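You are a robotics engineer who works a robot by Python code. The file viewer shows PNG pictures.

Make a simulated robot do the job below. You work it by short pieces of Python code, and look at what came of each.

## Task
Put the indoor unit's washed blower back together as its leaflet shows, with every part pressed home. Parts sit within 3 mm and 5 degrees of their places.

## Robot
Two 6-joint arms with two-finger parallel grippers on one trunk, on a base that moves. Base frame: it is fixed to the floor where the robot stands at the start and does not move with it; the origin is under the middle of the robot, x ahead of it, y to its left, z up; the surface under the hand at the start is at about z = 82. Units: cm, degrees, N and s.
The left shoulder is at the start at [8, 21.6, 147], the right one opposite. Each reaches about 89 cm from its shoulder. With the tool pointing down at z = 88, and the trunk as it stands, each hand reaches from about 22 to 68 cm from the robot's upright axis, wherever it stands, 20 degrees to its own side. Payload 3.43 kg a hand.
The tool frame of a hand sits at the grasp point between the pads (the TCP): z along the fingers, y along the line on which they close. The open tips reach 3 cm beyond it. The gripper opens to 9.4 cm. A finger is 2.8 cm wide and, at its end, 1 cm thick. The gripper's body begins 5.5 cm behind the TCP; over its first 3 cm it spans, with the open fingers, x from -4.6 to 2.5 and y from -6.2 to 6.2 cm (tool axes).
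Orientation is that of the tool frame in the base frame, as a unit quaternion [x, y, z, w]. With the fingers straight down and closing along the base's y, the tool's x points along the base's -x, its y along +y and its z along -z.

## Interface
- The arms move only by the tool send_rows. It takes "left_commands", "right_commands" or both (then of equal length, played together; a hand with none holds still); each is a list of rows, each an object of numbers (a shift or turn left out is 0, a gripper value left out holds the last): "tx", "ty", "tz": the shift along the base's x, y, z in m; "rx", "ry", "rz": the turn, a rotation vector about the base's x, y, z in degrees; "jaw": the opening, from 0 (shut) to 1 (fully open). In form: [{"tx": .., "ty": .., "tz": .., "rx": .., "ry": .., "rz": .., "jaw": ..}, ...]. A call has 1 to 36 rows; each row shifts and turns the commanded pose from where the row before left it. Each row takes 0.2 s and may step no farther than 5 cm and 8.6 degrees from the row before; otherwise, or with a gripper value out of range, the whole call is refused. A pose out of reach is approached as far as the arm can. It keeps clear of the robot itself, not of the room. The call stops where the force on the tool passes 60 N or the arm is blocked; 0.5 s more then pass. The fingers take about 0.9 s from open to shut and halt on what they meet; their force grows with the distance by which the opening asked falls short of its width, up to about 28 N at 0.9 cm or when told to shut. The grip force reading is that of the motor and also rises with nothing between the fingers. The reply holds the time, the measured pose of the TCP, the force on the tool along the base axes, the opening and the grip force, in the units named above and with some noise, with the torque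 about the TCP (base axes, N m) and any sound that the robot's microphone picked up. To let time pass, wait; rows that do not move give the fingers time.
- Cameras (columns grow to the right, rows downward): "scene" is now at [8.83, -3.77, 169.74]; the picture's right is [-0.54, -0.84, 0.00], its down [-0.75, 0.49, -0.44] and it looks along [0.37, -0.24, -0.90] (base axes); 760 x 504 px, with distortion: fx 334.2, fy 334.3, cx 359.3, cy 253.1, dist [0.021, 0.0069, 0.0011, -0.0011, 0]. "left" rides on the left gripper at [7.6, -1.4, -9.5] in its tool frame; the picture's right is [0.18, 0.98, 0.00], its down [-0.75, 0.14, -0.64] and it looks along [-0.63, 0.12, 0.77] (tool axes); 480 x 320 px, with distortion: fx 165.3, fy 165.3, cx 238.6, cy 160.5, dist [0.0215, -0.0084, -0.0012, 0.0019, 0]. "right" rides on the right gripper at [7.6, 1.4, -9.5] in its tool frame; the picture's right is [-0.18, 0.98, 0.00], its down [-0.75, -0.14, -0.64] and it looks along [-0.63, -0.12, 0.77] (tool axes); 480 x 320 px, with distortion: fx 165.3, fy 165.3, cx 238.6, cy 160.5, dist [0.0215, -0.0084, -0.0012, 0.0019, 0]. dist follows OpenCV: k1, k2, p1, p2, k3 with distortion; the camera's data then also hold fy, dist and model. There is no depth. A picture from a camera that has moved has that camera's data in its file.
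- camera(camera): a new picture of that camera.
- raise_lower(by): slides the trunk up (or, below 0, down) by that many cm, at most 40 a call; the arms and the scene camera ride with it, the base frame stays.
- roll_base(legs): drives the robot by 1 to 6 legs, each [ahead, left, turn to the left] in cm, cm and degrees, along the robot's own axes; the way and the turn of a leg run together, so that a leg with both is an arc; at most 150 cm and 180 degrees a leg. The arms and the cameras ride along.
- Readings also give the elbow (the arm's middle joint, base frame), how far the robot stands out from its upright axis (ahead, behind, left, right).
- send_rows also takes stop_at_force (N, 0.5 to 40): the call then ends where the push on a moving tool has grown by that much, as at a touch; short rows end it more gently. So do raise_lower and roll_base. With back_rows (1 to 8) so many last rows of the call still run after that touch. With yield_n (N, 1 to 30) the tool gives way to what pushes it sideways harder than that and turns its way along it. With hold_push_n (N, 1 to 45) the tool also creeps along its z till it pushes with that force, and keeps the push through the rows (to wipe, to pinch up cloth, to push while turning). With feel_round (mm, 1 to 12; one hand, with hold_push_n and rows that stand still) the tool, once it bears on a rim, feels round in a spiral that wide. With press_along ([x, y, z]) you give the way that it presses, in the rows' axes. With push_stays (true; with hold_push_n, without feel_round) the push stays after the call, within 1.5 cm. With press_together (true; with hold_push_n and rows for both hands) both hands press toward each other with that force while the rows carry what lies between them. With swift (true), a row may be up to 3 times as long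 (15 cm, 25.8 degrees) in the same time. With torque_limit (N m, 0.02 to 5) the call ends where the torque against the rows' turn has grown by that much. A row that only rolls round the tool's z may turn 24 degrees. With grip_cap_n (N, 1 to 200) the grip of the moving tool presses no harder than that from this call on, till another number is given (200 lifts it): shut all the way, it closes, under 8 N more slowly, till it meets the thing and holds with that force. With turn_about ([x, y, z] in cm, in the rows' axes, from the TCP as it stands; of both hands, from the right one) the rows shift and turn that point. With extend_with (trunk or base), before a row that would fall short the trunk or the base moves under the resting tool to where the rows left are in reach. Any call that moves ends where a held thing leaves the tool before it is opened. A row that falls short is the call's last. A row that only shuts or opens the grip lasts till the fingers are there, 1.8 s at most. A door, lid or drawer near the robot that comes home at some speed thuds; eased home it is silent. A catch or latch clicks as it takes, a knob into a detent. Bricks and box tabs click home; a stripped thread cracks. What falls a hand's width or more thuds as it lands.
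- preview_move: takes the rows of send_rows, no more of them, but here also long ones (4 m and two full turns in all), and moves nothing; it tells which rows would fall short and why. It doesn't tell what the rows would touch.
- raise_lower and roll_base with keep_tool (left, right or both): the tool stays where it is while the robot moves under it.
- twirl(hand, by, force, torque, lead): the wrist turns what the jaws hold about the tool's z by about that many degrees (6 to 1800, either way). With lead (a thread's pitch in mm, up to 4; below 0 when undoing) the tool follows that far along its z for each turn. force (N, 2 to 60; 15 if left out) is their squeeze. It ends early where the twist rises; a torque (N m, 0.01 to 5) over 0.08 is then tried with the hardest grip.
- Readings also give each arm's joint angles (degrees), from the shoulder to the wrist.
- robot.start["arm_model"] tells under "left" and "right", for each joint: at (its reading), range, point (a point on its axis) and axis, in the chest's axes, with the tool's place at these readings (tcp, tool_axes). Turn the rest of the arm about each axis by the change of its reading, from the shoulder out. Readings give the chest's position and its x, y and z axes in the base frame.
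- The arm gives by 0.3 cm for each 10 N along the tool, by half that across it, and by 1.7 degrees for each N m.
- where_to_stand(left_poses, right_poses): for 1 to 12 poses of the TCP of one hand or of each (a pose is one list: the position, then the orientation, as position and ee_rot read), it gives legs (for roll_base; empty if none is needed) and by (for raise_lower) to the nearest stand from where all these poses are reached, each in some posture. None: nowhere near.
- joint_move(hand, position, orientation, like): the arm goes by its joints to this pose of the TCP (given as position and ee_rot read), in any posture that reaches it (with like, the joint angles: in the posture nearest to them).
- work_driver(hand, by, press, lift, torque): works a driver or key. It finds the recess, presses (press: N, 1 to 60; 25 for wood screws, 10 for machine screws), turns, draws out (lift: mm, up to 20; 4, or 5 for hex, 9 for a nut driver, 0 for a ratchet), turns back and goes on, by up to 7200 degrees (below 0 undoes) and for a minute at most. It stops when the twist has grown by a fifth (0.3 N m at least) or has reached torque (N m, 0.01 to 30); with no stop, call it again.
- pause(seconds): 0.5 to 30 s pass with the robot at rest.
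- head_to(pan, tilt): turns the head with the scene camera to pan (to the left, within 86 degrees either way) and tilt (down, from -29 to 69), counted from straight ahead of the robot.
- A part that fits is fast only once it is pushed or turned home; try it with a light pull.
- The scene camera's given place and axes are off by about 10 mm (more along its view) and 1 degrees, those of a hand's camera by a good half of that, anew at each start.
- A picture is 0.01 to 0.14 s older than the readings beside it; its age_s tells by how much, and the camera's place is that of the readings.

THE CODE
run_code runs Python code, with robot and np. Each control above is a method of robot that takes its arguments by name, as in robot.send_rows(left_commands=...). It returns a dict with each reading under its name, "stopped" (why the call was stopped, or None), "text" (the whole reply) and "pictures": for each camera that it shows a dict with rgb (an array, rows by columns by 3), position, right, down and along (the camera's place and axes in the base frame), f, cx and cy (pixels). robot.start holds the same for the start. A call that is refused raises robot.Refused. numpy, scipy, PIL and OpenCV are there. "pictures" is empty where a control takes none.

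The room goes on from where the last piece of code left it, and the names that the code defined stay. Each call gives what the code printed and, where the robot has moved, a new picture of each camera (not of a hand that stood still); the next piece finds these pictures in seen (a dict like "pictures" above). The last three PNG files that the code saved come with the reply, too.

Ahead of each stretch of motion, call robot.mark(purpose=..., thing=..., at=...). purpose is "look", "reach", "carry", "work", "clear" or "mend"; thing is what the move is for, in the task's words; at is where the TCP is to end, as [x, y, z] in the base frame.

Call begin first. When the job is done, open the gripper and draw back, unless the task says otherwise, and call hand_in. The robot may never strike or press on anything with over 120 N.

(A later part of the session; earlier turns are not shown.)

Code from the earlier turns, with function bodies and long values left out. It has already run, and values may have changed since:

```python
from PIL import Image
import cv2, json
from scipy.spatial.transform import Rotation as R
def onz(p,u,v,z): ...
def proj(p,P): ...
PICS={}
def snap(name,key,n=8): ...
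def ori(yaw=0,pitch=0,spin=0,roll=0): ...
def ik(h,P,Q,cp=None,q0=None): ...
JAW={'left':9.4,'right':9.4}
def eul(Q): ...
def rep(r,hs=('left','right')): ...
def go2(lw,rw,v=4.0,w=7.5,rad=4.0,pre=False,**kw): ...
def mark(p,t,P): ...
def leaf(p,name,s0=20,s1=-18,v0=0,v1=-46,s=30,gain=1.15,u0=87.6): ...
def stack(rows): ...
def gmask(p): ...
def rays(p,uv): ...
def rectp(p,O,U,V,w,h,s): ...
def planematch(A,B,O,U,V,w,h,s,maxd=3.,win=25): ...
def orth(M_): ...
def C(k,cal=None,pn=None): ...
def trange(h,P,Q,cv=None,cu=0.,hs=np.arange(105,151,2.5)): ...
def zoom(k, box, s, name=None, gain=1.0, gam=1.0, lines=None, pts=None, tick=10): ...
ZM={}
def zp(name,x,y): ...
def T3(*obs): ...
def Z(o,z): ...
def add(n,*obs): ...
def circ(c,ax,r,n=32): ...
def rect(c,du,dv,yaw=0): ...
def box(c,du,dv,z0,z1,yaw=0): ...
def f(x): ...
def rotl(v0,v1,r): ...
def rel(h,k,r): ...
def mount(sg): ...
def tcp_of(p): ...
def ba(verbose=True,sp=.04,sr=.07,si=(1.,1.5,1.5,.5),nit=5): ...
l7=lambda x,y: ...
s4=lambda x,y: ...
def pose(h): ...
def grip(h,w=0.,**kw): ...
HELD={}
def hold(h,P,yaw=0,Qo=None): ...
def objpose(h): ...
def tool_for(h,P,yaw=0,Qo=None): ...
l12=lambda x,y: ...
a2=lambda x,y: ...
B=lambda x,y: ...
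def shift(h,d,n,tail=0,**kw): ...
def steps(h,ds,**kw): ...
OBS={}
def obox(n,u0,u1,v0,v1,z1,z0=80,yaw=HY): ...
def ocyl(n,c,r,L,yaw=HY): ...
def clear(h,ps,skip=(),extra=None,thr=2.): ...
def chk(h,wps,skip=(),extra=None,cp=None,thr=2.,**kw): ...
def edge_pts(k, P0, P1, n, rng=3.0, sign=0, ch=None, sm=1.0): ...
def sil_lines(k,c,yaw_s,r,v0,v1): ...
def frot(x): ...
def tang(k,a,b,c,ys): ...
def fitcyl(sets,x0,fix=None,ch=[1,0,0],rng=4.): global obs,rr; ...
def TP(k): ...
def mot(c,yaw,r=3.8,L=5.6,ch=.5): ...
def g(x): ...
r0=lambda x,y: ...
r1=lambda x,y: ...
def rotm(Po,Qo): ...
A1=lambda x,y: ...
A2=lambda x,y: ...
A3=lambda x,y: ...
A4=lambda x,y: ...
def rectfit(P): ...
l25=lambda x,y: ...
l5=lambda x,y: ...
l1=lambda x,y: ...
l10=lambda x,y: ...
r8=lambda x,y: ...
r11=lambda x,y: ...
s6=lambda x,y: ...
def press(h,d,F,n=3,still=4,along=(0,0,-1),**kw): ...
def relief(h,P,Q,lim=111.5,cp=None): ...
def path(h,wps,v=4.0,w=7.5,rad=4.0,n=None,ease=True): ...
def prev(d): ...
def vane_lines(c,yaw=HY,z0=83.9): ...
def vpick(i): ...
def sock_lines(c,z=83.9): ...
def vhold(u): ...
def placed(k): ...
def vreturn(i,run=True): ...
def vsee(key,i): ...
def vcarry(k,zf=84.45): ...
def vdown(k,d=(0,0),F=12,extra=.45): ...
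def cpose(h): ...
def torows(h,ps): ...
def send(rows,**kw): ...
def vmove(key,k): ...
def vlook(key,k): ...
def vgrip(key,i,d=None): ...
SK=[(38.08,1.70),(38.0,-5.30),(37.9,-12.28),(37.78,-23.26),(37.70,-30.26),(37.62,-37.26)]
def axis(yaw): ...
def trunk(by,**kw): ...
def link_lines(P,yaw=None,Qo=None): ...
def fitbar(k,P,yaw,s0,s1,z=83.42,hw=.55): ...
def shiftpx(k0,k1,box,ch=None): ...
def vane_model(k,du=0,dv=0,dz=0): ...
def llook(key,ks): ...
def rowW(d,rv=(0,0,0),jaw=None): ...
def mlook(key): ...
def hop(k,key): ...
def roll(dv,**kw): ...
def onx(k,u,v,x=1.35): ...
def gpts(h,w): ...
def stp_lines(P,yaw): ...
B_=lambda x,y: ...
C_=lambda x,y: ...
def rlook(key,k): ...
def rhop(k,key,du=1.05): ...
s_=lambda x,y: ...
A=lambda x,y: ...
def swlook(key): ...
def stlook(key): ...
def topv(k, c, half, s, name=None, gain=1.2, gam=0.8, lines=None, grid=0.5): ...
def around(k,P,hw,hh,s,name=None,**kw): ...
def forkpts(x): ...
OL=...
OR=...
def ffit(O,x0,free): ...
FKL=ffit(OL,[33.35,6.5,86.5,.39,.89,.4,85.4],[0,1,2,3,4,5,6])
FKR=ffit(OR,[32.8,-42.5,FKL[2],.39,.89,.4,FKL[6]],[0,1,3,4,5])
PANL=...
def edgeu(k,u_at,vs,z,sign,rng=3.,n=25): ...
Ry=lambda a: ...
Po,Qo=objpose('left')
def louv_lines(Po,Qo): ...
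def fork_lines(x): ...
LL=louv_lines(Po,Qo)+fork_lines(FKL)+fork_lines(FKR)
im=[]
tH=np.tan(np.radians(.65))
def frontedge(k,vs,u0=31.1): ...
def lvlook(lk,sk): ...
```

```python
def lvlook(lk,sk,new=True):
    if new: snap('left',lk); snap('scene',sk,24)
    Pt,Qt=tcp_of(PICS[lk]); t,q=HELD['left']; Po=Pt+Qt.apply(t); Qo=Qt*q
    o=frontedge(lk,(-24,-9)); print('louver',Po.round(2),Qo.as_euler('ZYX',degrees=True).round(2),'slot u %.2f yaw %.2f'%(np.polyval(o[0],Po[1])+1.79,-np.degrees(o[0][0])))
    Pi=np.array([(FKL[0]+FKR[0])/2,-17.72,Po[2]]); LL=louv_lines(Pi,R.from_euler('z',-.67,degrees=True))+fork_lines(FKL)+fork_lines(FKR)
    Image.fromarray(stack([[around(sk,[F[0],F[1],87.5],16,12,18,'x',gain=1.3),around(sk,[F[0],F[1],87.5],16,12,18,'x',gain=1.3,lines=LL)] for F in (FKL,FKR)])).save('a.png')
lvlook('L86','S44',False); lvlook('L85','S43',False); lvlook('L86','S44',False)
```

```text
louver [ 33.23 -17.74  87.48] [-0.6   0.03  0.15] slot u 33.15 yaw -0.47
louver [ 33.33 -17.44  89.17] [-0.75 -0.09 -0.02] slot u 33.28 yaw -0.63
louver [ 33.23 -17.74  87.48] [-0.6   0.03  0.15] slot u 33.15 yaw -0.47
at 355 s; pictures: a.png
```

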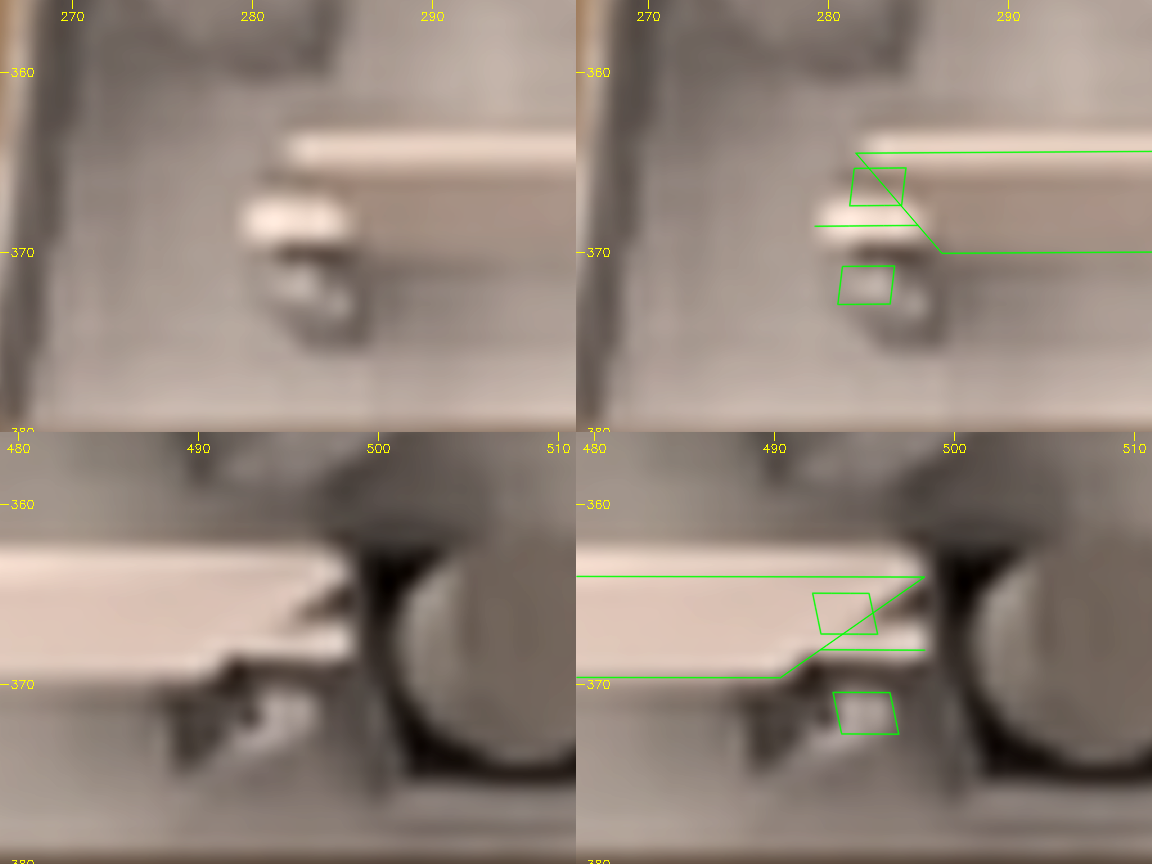

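```python
mark('work','louver',[33.15,-17.66,90.7])
r=send({'left':[rowW((-.05,0,-.15))]+[rowW((0,0,-.2)) for i in range(11)]},stop_at_force=11)
lvlook('L87','S45')
```

```text
meas-cmd left [0.14 0.19 0.  ] [-0.  -0.   0.1]
t 357.2 stopped: stopped in row 10 (left hand): the force on the tool changed by as much as was asked; the commanded pose now lies on the row's line, as far along as the tool got
  left [ 33.2  -17.55  90.76] ypr [-90.7   0.2  -0.1] F [ 4.9  1.7 -1.3] M [-0.11 -0.01 -0.02] w 0.3 gf 28.0 q [-51.3, -0.2, 0.0, 99.5, 0.1, -99.1, -38.8]
  >> left joints allow a turn about the tool's z of: [130.0, -210.0]
  >> heard: snap
  >> stopped in row 10 (left hand): the force on the tool changed by as much as was asked; the commanded pose now lies on the row's line, as far along as the tool got
louver [ 33.2  -17.65  86.26] [-0.64 -0.05 -0.04] slot u 33.20 yaw -0.40
at 357 s; pictures: scene, left, a.png
```

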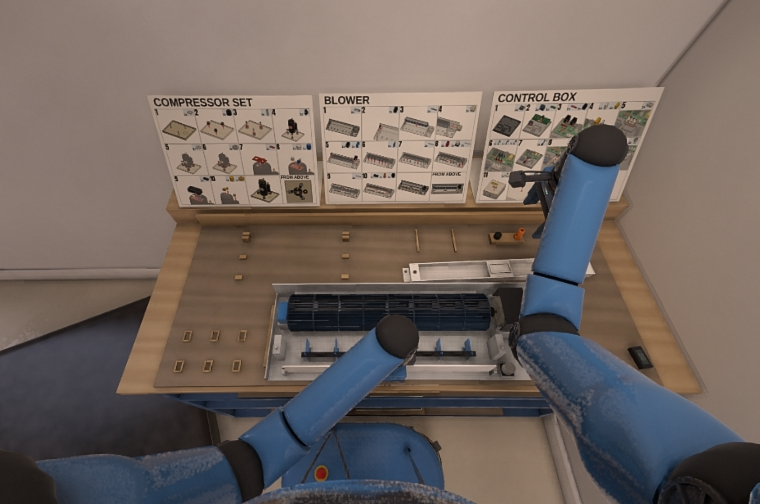

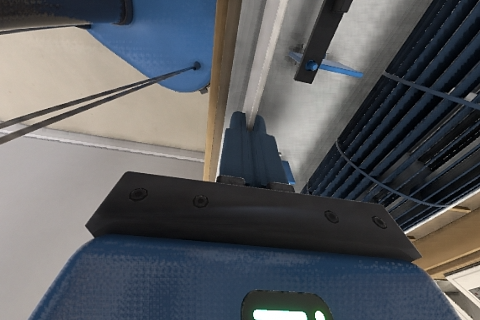

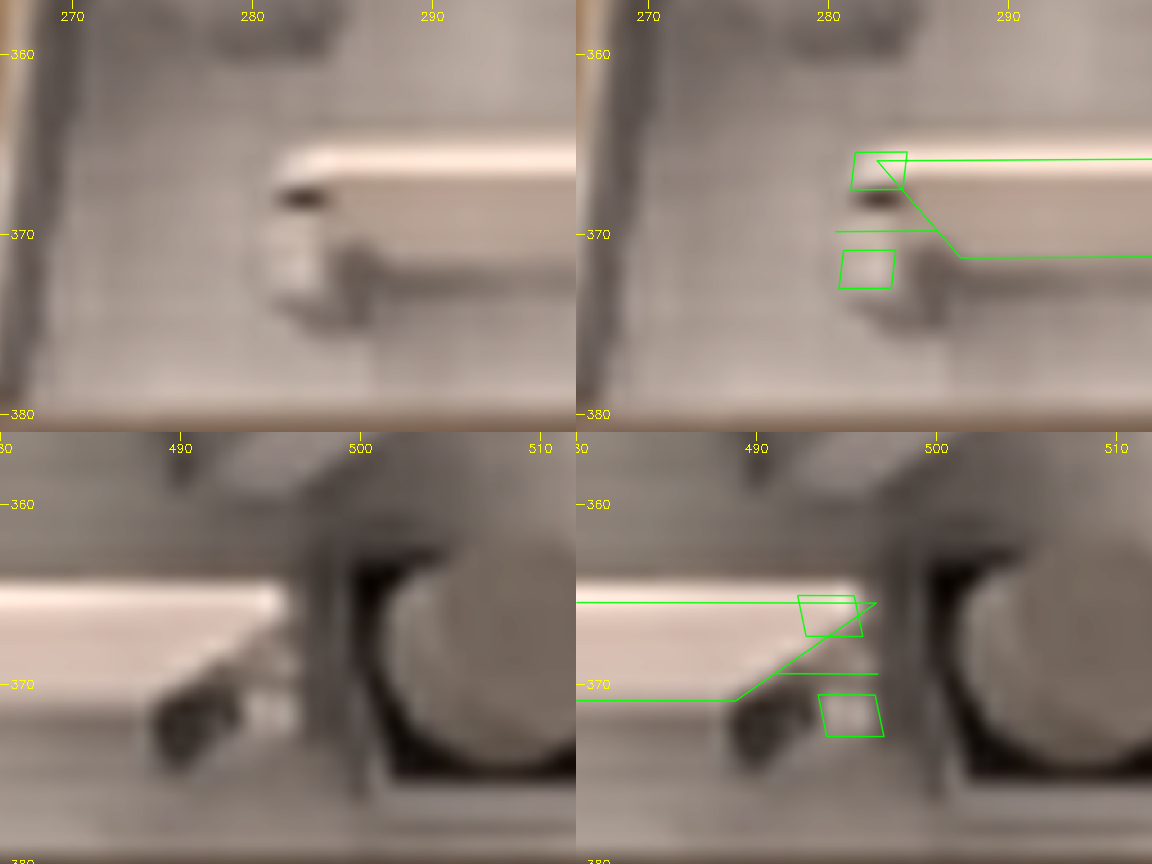

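```python
snap('right','R61',12)
zoom('R59',(150,0,340,200),5.5,'a.png',gain=1.4)
zoom('R58',(160,0,320,185),5.5,'b.png',gain=1.4)
zoom('R57',(170,0,260,80),10,'c.png',gain=1.6)
for k in('R57','R58','R59','R60','L81'): print(k,C(k)['position'].round(2))
```

```text
R57 [ 59.93 -69.76 115.32]
R58 [ 60.06 -42.11 115.53]
R59 [ 59.99 -42.54 106.05]
R60 [ 60.03 -42.46 119.27]
L81 [ 70.91 -12.58 112.35]
at 357 s; pictures: a.png, b.png, c.png
```

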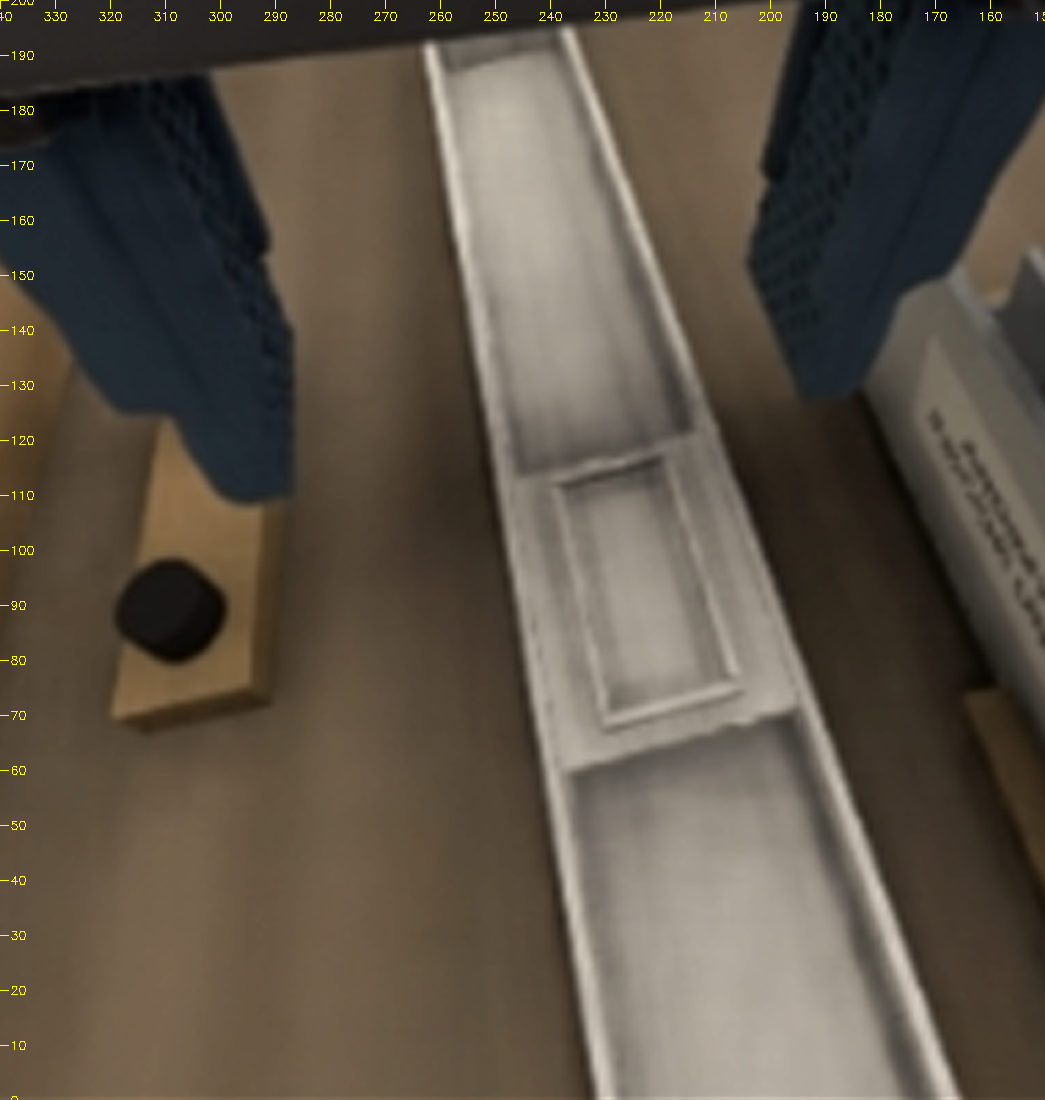

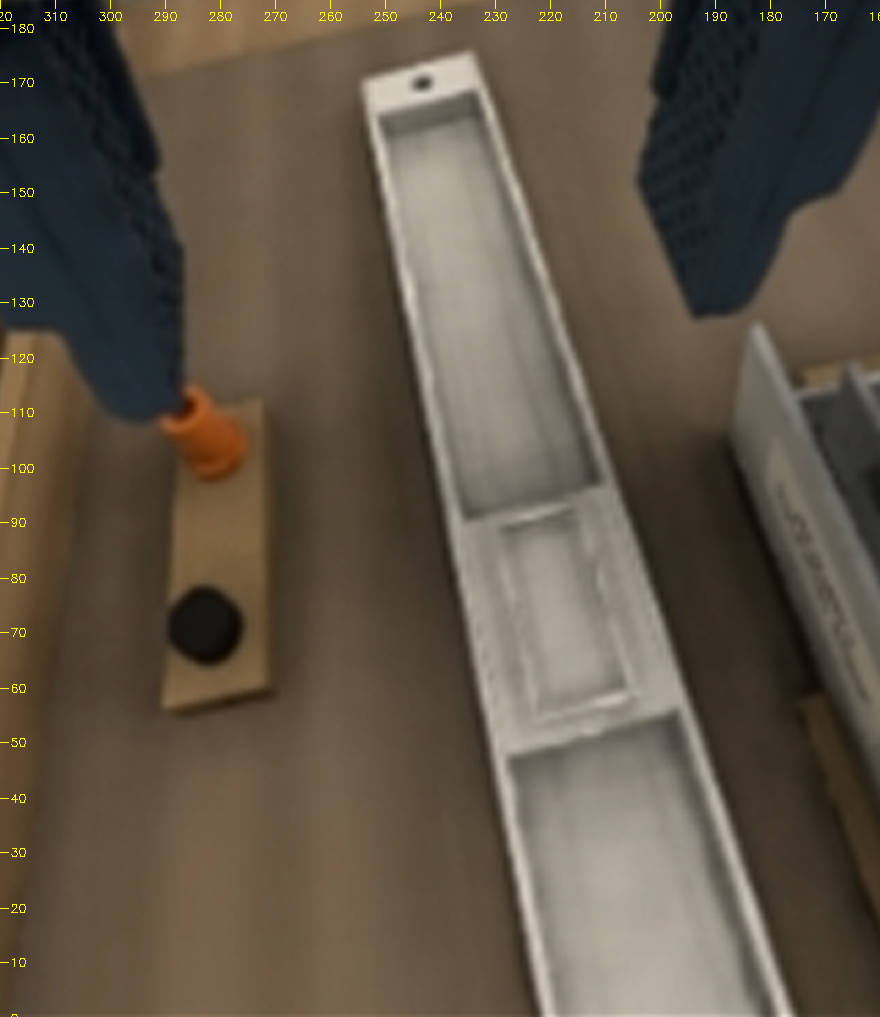

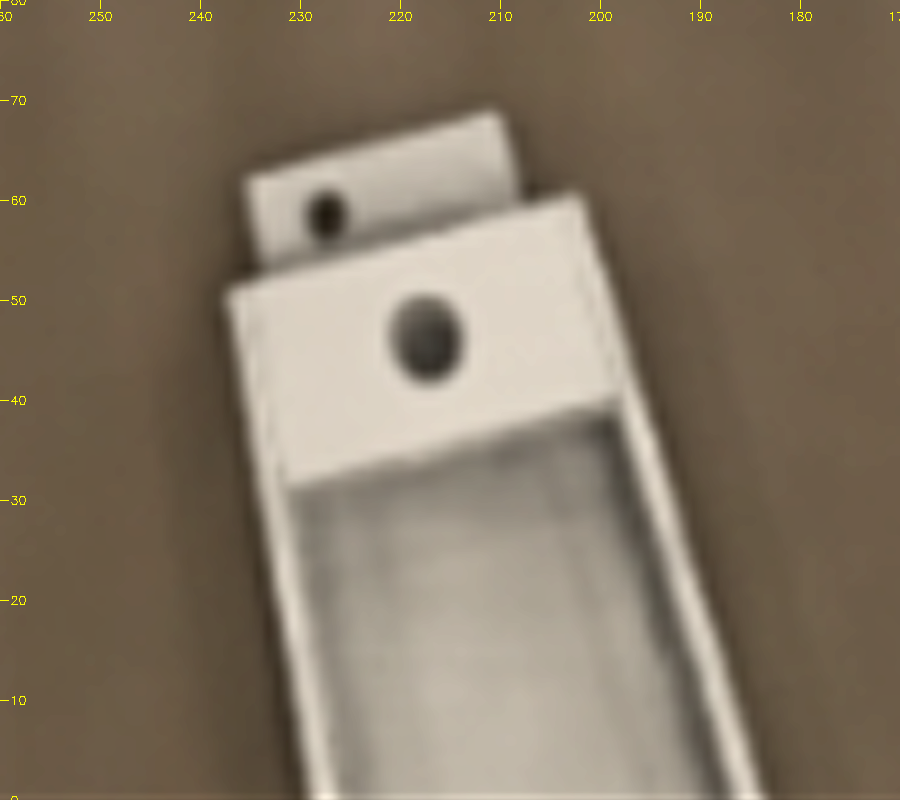

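```python
A=lambda x,y:zp('a.png',x,y); B=lambda x,y:zp('b.png',x,y); Cc=lambda x,y:zp('c.png',x,y)
PO=dict(a=ZM['a.png'],b=ZM['b.png'],c=ZM['c.png'])
print('bigR',T3(B(422,82),Cc(427,339)))
print('cornerR far',T3(B(361,80),Cc(224,290)),'near',T3(B(473,51),Cc(581,190)))
print('deck far-left',T3(A(567,776),B(510,759)),'near-left',T3(A(797,707),B(680,710)),'far-right',T3(A(513,478),B(464,521)),'near-right',T3(A(695,431),B(603,485)))
print('frame FL',T3(A(606,725),B(537,720)),'NL',T3(A(742,685),B(635,693)),'FR',T3(A(555,479),B(497,524)),'NR',T3(A(668,453),B(580,504)))
for z in(85.15,):
    print('R59 deck',[Z(A(*p),z).tolist() for p in((567,776),(797,707),(513,478),(695,431))])
    print('R57',[Z(Cc(*p),z).tolist() for p in((224,290),(581,190),(427,339),(389,345),(466,335))])
    print('L81',[Z(PANL[k],z).tolist() for k in('b1','b2','big')])
for z in(83.45,83.55): print('tab R',[Z(Cc(*p),z).tolist() for p in((245,176),(499,108),(326,214),(304,216),(349,212))],'tab L',[Z(PANL[k],z).tolist() for k in('c1','c2','tab')])
print('frame',[Z(A(*p),85.6).tolist() for p in((606,725),(742,685),(555,479),(668,453))])
def edgeu2(k,u_at,vs,z,rng=2.5,n=30):
    out=[]
    for sg in(1,-1):
        E=edge_pts(k,[u_at(vs[0]),vs[0],z],[u_at(vs[1]),vs[1],z],n,rng,sg,ch=[0,0,1])
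        if len(E)>5: out.append((np.median([e[3] for e in E]),E))
    E=max(out,key=lambda x:x[0])[1]; X=np.array([onz(C(k),e[1],e[2],z) for e in E]); a=np.polyfit(X[:,1],X[:,0],1); r_=X[:,0]-np.polyval(a,X[:,1]); g=np.abs(r_)<2*r_.std()+1e-3; a=np.polyfit(X[g,1],X[g,0],1)
    return a,r_[g].std(),g.sum()
for k,vs in(('R59',(-70,-39)),('R58',(-74,-36)),('R61',(-74,-36)),('R57',(-75,-63))):
    for off in(2.5,-2.5):
        a,s,n=edgeu2(k,lambda v:60.2+off-(v+50.4)*.03,vs,85.15); print(k,off,'u@-50.4 %.2f yaw %.2f sd %.3f n %d'%(np.polyval(a,-50.4),-np.degrees(a[0]),s,n))
```

```text
bigR (array([ 60.91, -74.11,  85.18]), [[0.0, -0.0], [-0.0, 0.0]])
cornerR far (array([ 63.83, -75.31,  85.14]), [[0.0, -0.0], [-0.0, 0.0]]) near (array([ 58.11, -75.53,  85.08]), [[-0.0, 0.0], [0.1, -0.0]])
deck far-left (array([ 62.37, -46.73,  86.43]), [[0.3, -0.4], [-0.2, 0.3]]) near-left (array([ 57.83, -46.81,  87.09]), [[-0.7, -0.2], [0.5, 0.1]]) far-right (array([ 62.56, -53.06,  86.17]), [[-0.1, 0.0], [0.1, -0.0]]) near-right (array([ 58.04, -53.21,  86.04]), [[-0.3, 0.0], [0.3, -0.0]])
frame FL (array([ 61.47, -47.42,  86.43]), [[0.3, -0.2], [-0.2, 0.2]]) NL (array([ 58.79, -47.28,  87.56]), [[0.2, 0.0], [-0.1, -0.0]]) FR (array([ 61.54, -52.62,  86.49]), [[-0.1, 0.1], [0.1, -0.1]]) NR (array([ 58.87, -52.73,  86.24]), [[0.0, -0.0], [-0.0, 0.0]])
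R59 deck [[62.48, -47.03, 85.15], [57.68, -47.28, 85.15], [62.7, -53.6, 85.15], [58.0, -53.69, 85.15]]
R57 [[63.83, -75.31, 85.15], [58.1, -75.52, 85.15], [60.92, -74.12, 85.15], [61.49, -74.15, 85.15], [60.34, -74.06, 85.15]]
L81 [[62.23, -25.24, 85.15], [56.62, -25.49, 85.15], [59.49, -26.69, 85.15]]
tab R [[63.42, -77.14, 83.45], [58.97, -77.26, 83.45], [62.19, -76.33, 83.45], [62.56, -76.37, 83.45], [61.81, -76.28, 83.45]] tab L [[61.81, -23.44, 83.45], [57.42, -23.65, 83.45], [60.62, -24.35, 83.45]]
tab R [[63.41, -77.12, 83.55], [58.97, -77.24, 83.55], [62.18, -76.31, 83.55], [62.55, -76.35, 83.55], [61.8, -76.26, 83.55]] tab L [[61.84, -23.4, 83.55], [57.46, -23.61, 83.55], [60.66, -24.3, 83.55]]
frame [[61.5, -47.64, 85.6], [58.65, -47.78, 85.6], [61.64, -53.08, 85.6], [58.83, -53.05, 85.6]]
R59 2.5 u@-50.4 63.03 yaw 1.69 sd 0.017 n 21
R59 -2.5 u@-50.4 57.38 yaw 1.61 sd 0.010 n 21
R58 2.5 u@-50.4 63.09 yaw 1.73 sd 0.017 n 23
R58 -2.5 u@-50.4 57.40 yaw 1.55 sd 0.017 n 25
R61 2.5 u@-50.4 63.03 yaw 1.72 sd 0.021 n 24
R61 -2.5 u@-50.4 57.33 yaw 1.57 sd 0.016 n 24
R57 2.5 u@-50.4 63.16 yaw 1.42 sd 0.012 n 12
R57 -2.5 u@-50.4 57.40 yaw 1.71 sd 0.011 n 15
at 357 s; pictures: none, as the robot has not moved
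```

```python
for nm,F in (('left',[37.4,8.1,90.5]),('right',[36.88,-43.85,90.5])):
    out=[]
    for k in PICS:
        if k[0] in 'LR':
            p=C(k); uv=proj(p,F)[0]; d=np.linalg.norm(p['position']-F)
            if 10<uv[0]<470 and 5<uv[1]<190 and d<26: out.append((round(float(d),1),k))
    out.sort(); print(nm,out)
    ks=[k for d,k in out][:12]
    im=[around(k,F,18,18,8.3,nm[0]+k,gain=1.1) for k in ks]
    for x,k in zip(im,ks): cv2.putText(x,k,(200,280),0,.7,(255,0,0),2)
    while len(im)%4: im.append(im[-1]*0)
    Image.fromarray(stack([im[i:i+4] for i in range(0,len(im),4)])).save('a.png' if nm=='left' else 'b.png')
```

```text
left [(7.0, 'L18'), (7.1, 'L16'), (7.2, 'L14'), (7.2, 'L15'), (7.4, 'L17'), (10.8, 'L59'), (12.8, 'L37'), (13.7, 'L36'), (14.7, 'L34'), (14.7, 'L35'), (16.8, 'R25'), (17.4, 'R24'), (18.1, 'L42'), (18.2, 'L71'), (18.3, 'L40'), (18.3, 'L41'), (19.0, 'R23'), (22.6, 'R22')]
right [(11.0, 'L55'), (11.6, 'L54'), (12.1, 'R55'), (12.7, 'R54'), (12.8, 'R49'), (13.0, 'R50'), (17.9, 'R51'), (18.0, 'R48'), (18.1, 'R46'), (18.1, 'R47'), (18.2, 'R45'), (20.6, 'R0')]
at 357 s; pictures: a.png, b.png
```

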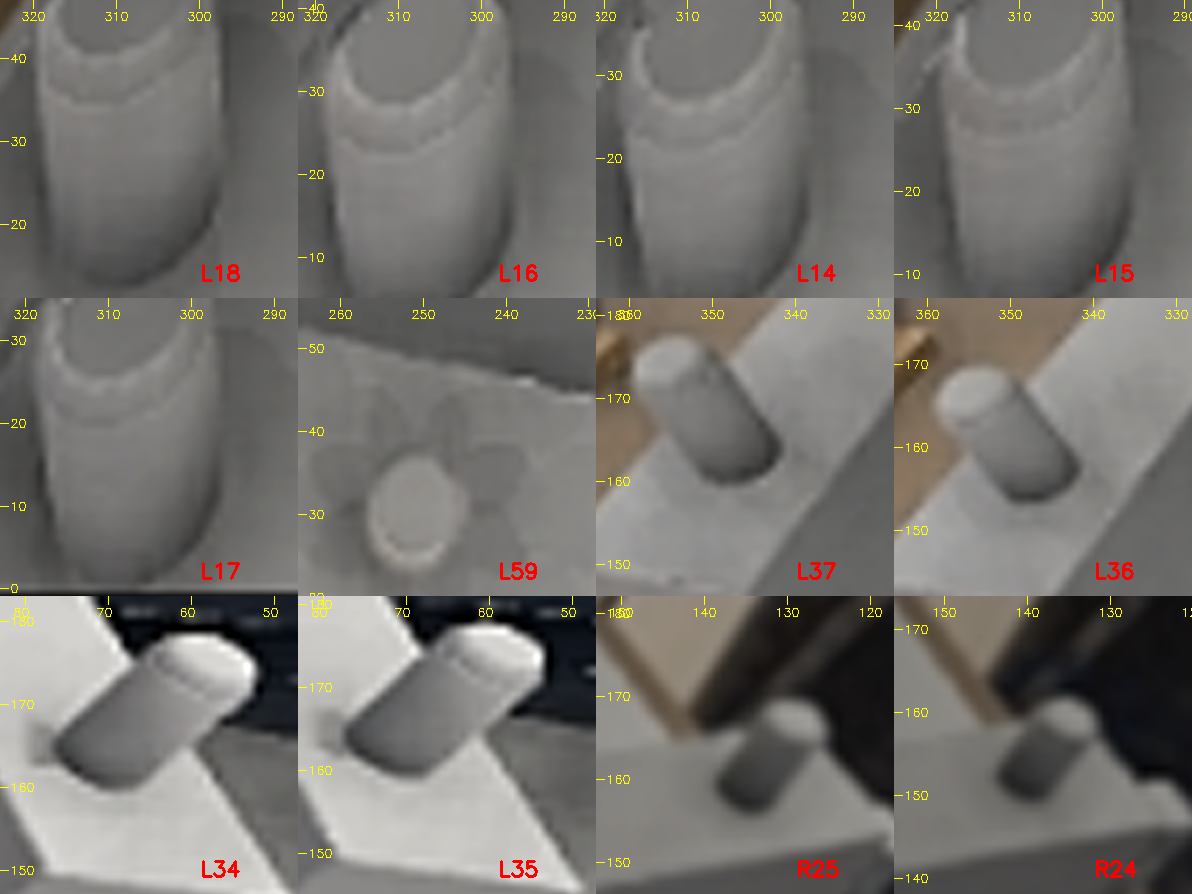

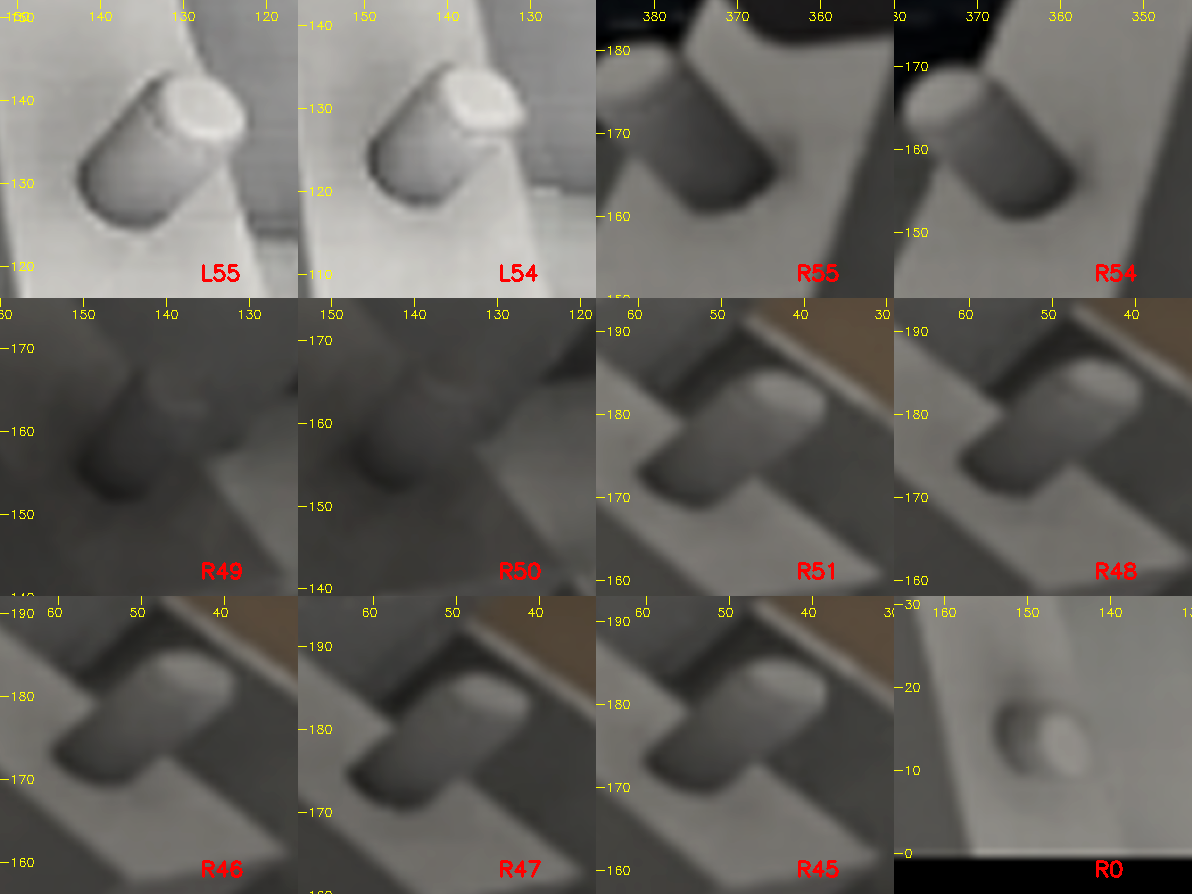

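```python
OLp=[zp('lL59',118,212),zp('lL37',72,64),zp('lL36',76,92),zp('lL34',212,66),zp('lL35',200,54)]
print(T3(*OLp)); print(T3(zp('lR25',201,122),zp('lR24',176,121),*OLp))
ORp=[zp('rL55',203,107),zp('rL54',184,97),zp('rR54',48,93),zp('rR51',189,97),zp('rR48',209,85),zp('rR0',171,149)]
print(T3(*ORp))
for o in OLp+ORp[:3]:
    X=Z(o,91.1); fe=frontedge(o[0],(-6,9) if X[1]>0 else (-54,-30))
    print(o[0],X,'from edge %.2f'%(X[0]-np.polyval(fe[0],X[1])) if fe else '')
print('peg dia L59',Z(zp('lL59',69,212),91.0),Z(zp('lL59',168,212),91.0))
im=[zoom('L59',(160,0,330,110),6,'l59',gain=1.1,gam=1.3)]
Image.fromarray(im[0]).save('a.png')
topv('L59',[37.,7.8,90.05],5,100,'b.png',gain=1.3,gam=1.4)
topv('L55',[37.5,-43.8,90.05],4,110,'c.png',gain=1.0,gam=1.2);
```

```text
(array([37.44,  8.36, 91.3 ]), [[-0.6, 2.8], [0.8, -0.7], [0.5, 1.6], [1.9, 0.1], [0.0, -1.0]])
(array([37.48,  8.35, 91.26]), [[0.4, 0.5], [-1.8, 0.2], [0.0, 3.0], [0.0, -0.7], [-0.2, 1.6], [2.6, -0.0], [0.8, -1.1]])
(array([ 36.86, -43.72,  91.21]), [[2.7, 2.6], [0.7, -0.5], [-2.6, 0.3], [-3.0, 0.5], [-0.6, -0.8], [0.5, -0.4]])
L59 [37.46  8.46 91.1 ] from edge 5.79
L37 [37.66  8.57 91.1 ] from edge 5.93
L36 [37.47  8.45 91.1 ] from edge 5.96
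code48:5: RuntimeWarning: invalid value encountered in divide
  X=np.linspace(np.array(P0,float),np.array(P1,float),n); uv=proj(p,X); t=proj(p,X+(X[-1]-X[0])*1e-3)-uv; t/=np.linalg.norm(t,axis=1)[:,None]; nn=np.c_[-t[:,1],t[:,0]]
L34 [37.71  7.99 91.1 ] from edge 6.02
L35 [37.79  8.05 91.1 ] from edge 6.26
L55 [ 36.8  -43.89  91.1 ] from edge 5.83
L54 [ 36.98 -43.82  91.1 ] from edge 5.93
R54 [ 36.99 -43.48  91.1 ] from edge 5.95
peg dia L59 [37.75  8.5  91.  ] [37.18  8.4  91.  ]
at 357 s; pictures: a.png, b.png, c.png
```

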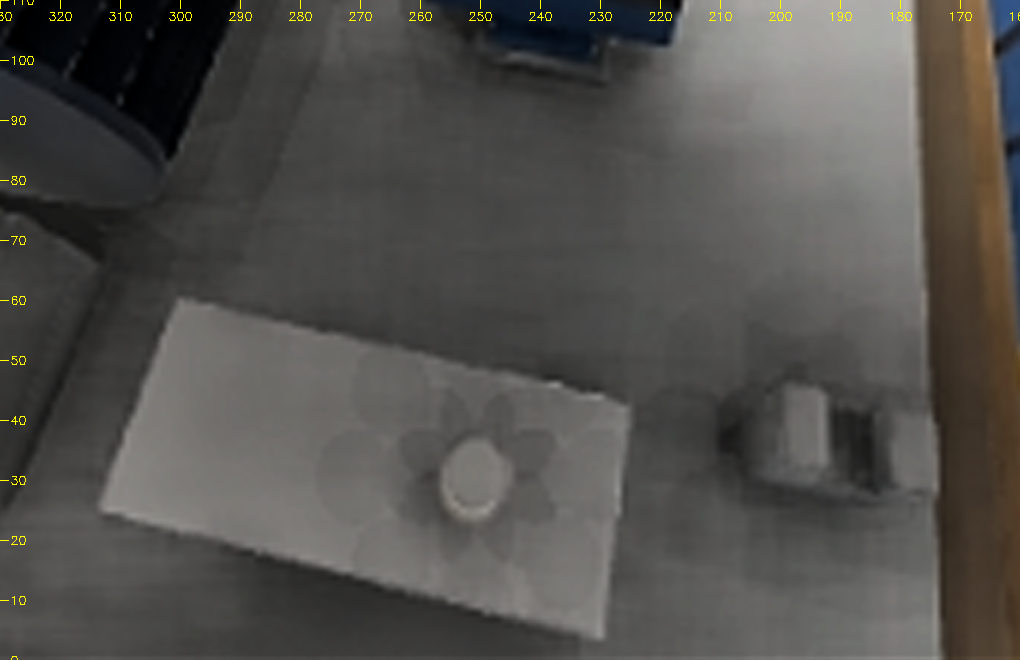

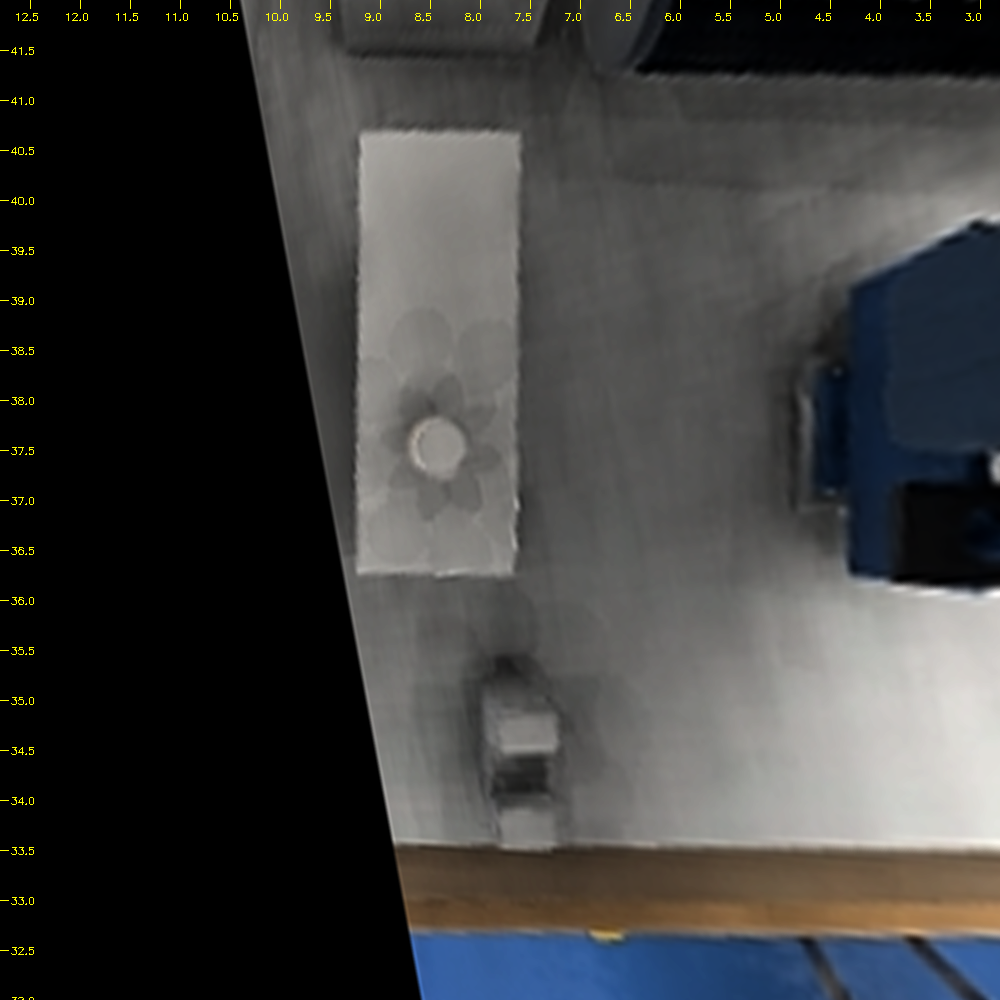

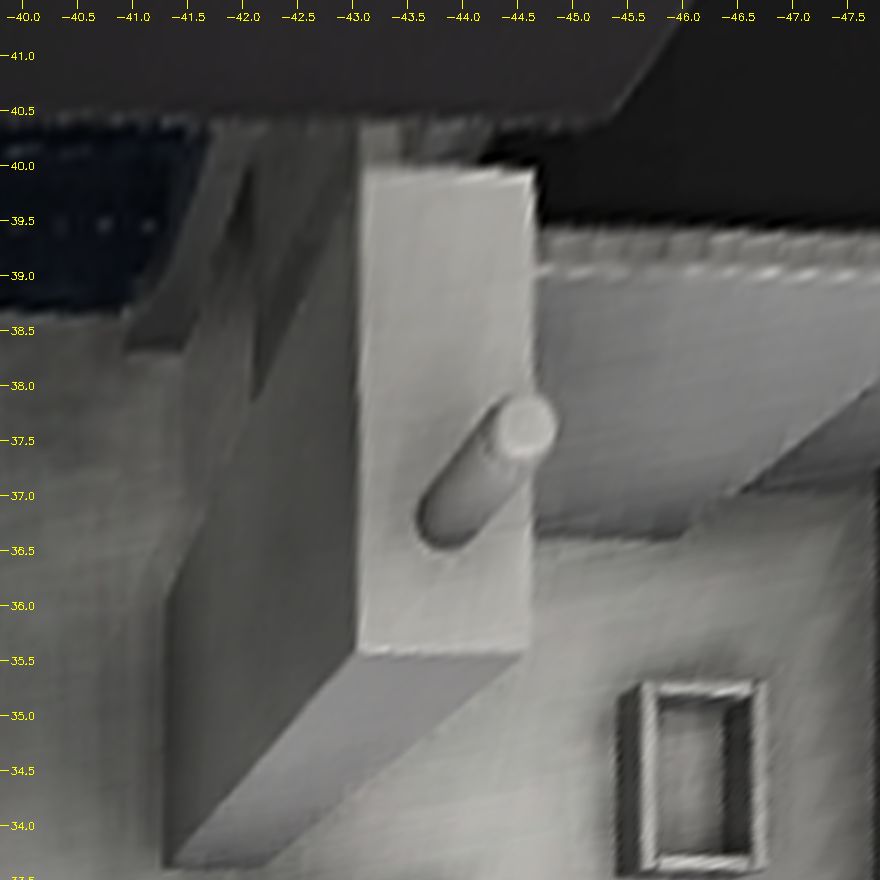

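```python
F=np.array([60.2,-50.4,85.]); out=[]
for k in PICS:
    p=C(k); uv=proj(p,F)[0]; d=p['position']-F
    if k[0] in 'LR' and 10<uv[0]<470 and 5<uv[1]<200 and np.linalg.norm(d)<45 and abs(d[1])>8: out.append((round(float(np.linalg.norm(d)),1),k,d.round().tolist()))
out.sort(); print(out)
ks=[k for d,k,_ in out][:12]
im=[around(k,F,36,36,4.15,'d'+k,gain=1.2) for k in ks]
for x,k in zip(im,ks): cv2.putText(x,k,(200,280),0,.7,(255,0,0),2)
while len(im)%4: im.append(im[-1]*0)
Image.fromarray(stack([im[i:i+4] for i in range(0,len(im),4)])).save('a.png')
im=[around(k,F,30,16,14,'d'+k,gain=1.2) for k in('S38','S41')]
Image.fromarray(stack([im[:1],im[1:]])).save('b.png')
```

```text
[(31.6, 'R58', [-0.0, 8.0, 31.0]), (35.2, 'R61', [-0.0, 8.0, 34.0]), (36.5, 'R4', [-27.0, -12.0, 22.0]), (36.5, 'R5', [-27.0, -12.0, 21.0]), (36.6, 'R0', [-23.0, 14.0, 25.0]), (36.8, 'R42', [-23.0, 24.0, 16.0]), (37.6, 'R41', [-23.0, 24.0, 18.0]), (41.6, 'R7', [-31.0, -14.0, 23.0]), (41.6, 'R8', [-31.0, -14.0, 23.0]), (41.7, 'R6', [-31.0, -15.0, 23.0]), (42.1, 'R1', [-31.0, -15.0, 25.0]), (44.9, 'L1', [-5.0, 23.0, 38.0])]
at 357 s; pictures: a.png, b.png
```

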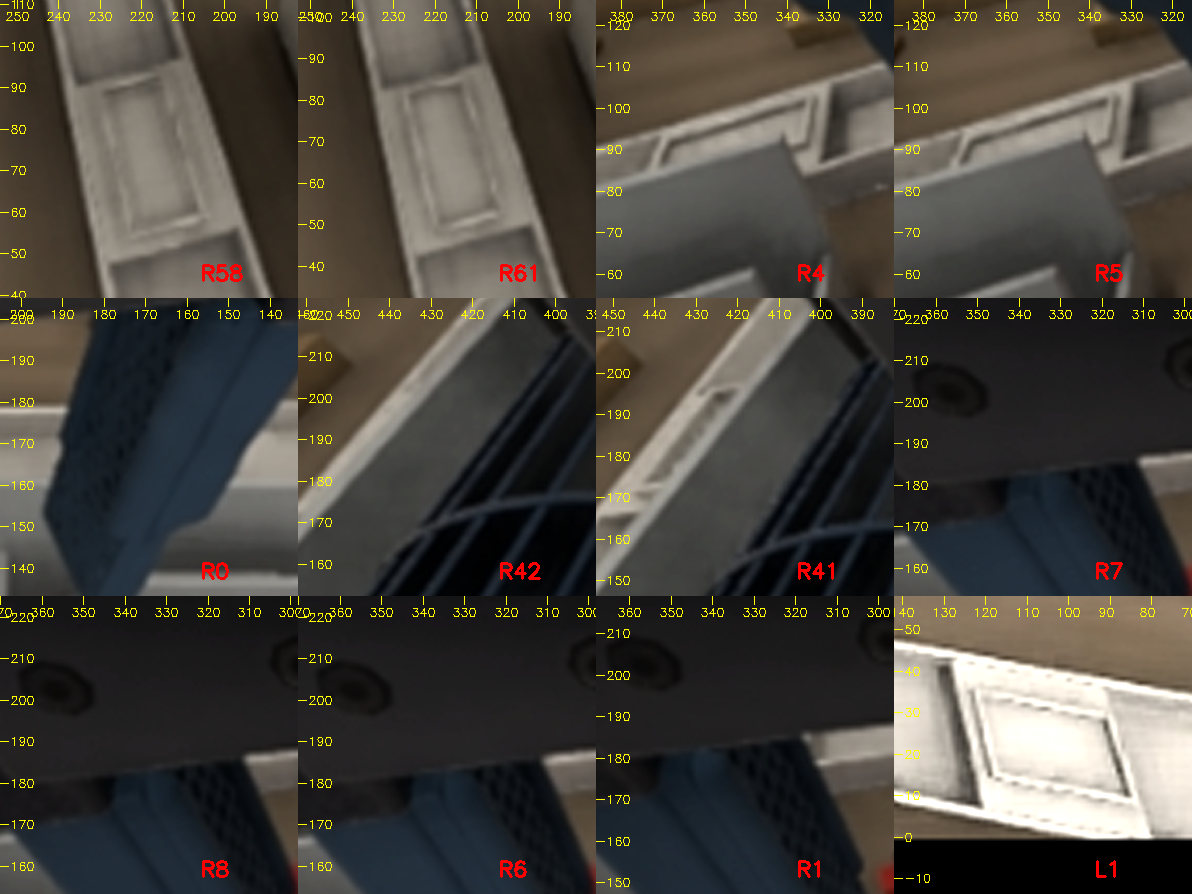

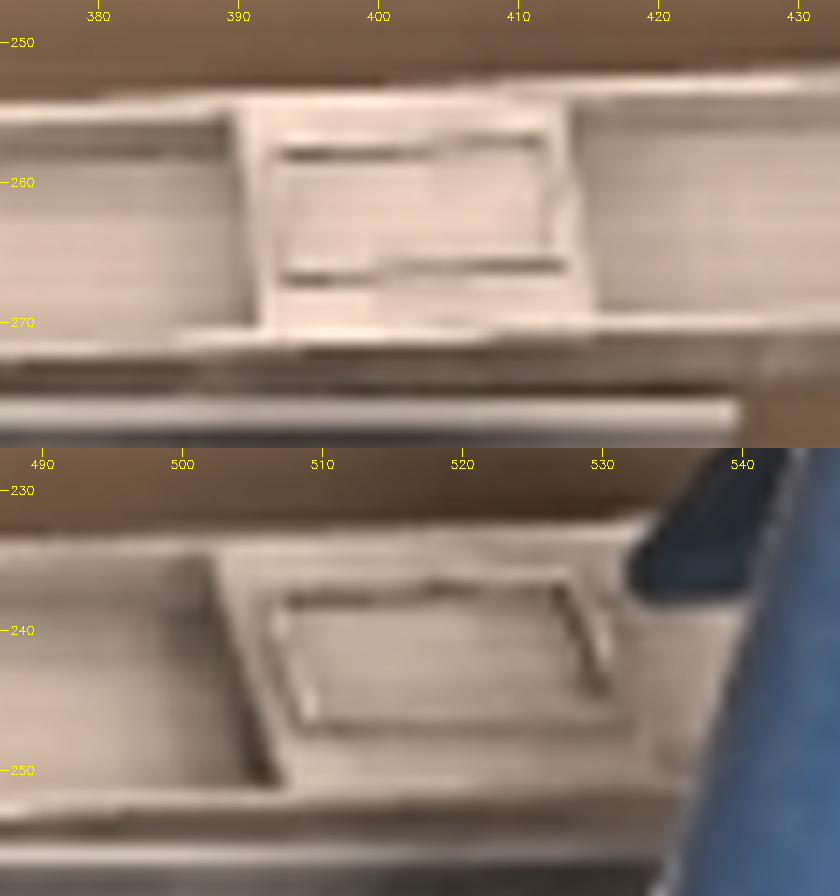

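```python
PGL=np.array([37.46,8.33,91.23]); PGR=np.array([36.86,-43.70,91.23])
obox('louver',32.95,33.27,-41.75,-3.7+10.0,90.2); obox('postL',36.27,40.7,7.55,9.15,90.2); obox('postR',35.65,40.05,-44.5,-42.9,90.2)
obox('pegL',37.16,37.76,8.03,8.63,91.25); obox('pegR',36.56,37.16,-44,-43.4,91.25); obox('cap',43.4,49.8,6.8,10.2,93.3)
print([ (n,round(float(OBS[n](np.array([[46.6,8.5,95.]]))[0]),2)) for n in('bearing','cap','rotor')])
Ql=ori(0); Pl=np.array([43.4,14.6,95.2])
print('left cam',Pl+Ql.apply([7.6,-1.4,-9.5]))
lw=[([33.25,-17.55,97.],None,1.6),([38,9,97.5],ori(-18),1.6),(Pl,Ql,1.6)]
Qp=ori(-178.35)
rw=[([60.2,-50.4,97],Qp,7.8),([60.2,-50.4,90.],Qp,7.8)]
rw=[([60.2,-50.4,90.],Qp,7.8)]
JAW['left']=1.6; chk('left',lw,v=[2.6,4.5,3.5],rad=3,thr=3); JAW['left']=0
chk('right',rw,v=4.,thr=3)
for y,P_ in ((-178.35,[60.2,-50.4,86.75]),(-178.35,[60.2,-50.4,98.8]),(-135,[55,-43,98.8]),(-90,[50,-35,98.8]),(-45,[44,-27,98.8]),(-.65,[38.4,-17.7,98.8]),(-.65,[38.4,-17.7,93.8])):
    print(y,P_,ik('right',P_,ori(y),q0=[19,28,0,94,0,-110,-19-y]))
```

```text
[('bearing', 5.35), ('cap', 1.7), ('rotor', 3.1)]
left cam [ 35.8  13.2 104.7]
left 16 rows; short: [] end q [   8.2   -4.2    0.   111.7   -0.  -107.5   -7.6] clear {'louver': (0.53, 0, 'finger'), 'link2': (2.96, 0, 'finger'), 'pegL': (2.69, 14, 'finger'), 'cap': (0.89, 15, 'finger')}
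right 13 rows; short: [] end q [ 19.   29.4   0.   56.8   0.  -86.1 158.7] clear {'pan': (1.4, 12, 'finger')}
-178.35 [60.2, -50.4, 86.75] (array([ 19. ,  31.3,   0. ,  47.4,   0. , -78.7, 158.7]), 0.0, array([ 31.5, -40.2, 117.1]))
-178.35 [60.2, -50.4, 98.8] (array([  19. ,   28.6,    0. ,   73.8,    0. , -102.4,  158.8]), 0.0, array([ 30.2, -39.7, 116.1]))
-135 [55, -43, 98.8] (array([  12.4,   16.9,    0. ,   92. ,    0. , -108.9,  122. ]), 0.0, array([ 24.6, -36. , 112.5]))
-90 [50, -35, 98.8] (array([   2.6,    7.6,    0. ,  104.7,    0. , -112.3,   86.8]), 0.0, array([ 19.3, -33.3, 110.7]))
-45 [44, -27, 98.8] (array([ -10.5,   -0.8,    0. ,  114.8,    0. , -113.9,   54.9]), 0.0, array([ 13.9, -32.3, 109.8]))
-0.65 [38.4, -17.7, 98.8] (array([ -29.3,   -4.3,    0. ,  118.5,    0. , -114.1,   29.3]), 0.0, array([ 11.7, -32.3, 109.7]))
-0.65 [38.4, -17.7, 93.8] (array([ -29.3,   -6.1,    0. ,  111.1,    0. , -104.9,   29.3]), 0.0, array([ 10.7, -32.9, 109.7]))
at 357 s; pictures: none, as the robot has not moved
```

```python
mark('clear','louver',[42.6,15.4,96.2])
r=send({'left':[rowW((.1,.05,0)),{'jaw':1.6/9.4}]})
Pl=np.array([42.6,15.4,96.2]); lw=[([33.25,-17.55,97.],None,1.6),([38,9,97.5],ori(-18),1.6),(Pl,Ql,1.6)]
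mark('reach','drain pan',[60.2,-50.4,90.])
r=go2(lw,rw,v=([2.6,4.5,3.5],4.),rad=3)
snap('right','R62'); snap('left','L88'); snap('scene','S46',24)
zoom('R62',(130,30,350,200),5.5,'a.png',gain=1.3)
zoom('L88',(0,0,300,200),4,'b.png',gain=1.1,pts=[PGL])
```

```text
meas-cmd left [ 0.13 -0.07 -0.08] [-0.1 -0.2 -0.1]
t 358.1 stopped: None
  left [ 33.29 -17.77  90.67] ypr [-90.9   0.2   0.1] F [ 0.1 -0.6  0.2] M [ 0.02  0.02 -0.01] w 1.6 gf 0.0 q [-51.2, 0.0, 0.0, 99.2, 0.1, -99.0, -38.8]
  >> left joints allow a turn about the tool's z of: [130.0, -210.0]
  meas-cmd left [ 0.13 -0.16  0.  ] [ 0.1  0.2 -0.3]
  meas-cmd right [-0.03 -0.04 -0.11] [-0.1  0.   0. ]
t 361.9 stopped: None
  left [42.73 15.24 96.2 ] ypr [-0.3 -0.2  0.1] F [-1.3 -0.2  0.2] M [-0.    0.01 -0.03] w 1.6 gf 0.1 q [9.4, -4.8, 0.0, 114.3, -0.2, -109.5, -9.1]
  right [ 60.17 -50.44  89.89] ypr [-178.3    0.     0.1] F [-0.1  0.3  0.3] M [ 0.02  0.   -0.01] w 7.79 gf 0.0 q [19.0, 29.5, 0.0, 56.3, -0.2, -85.8, 158.9]
  >> left joints allow a turn about the tool's z of: [160.0, -180.0]
  >> right joints allow a turn about the tool's z of: [10.0, -330.0]
at 362 s; pictures: scene, right, left, a.png, b.png
```

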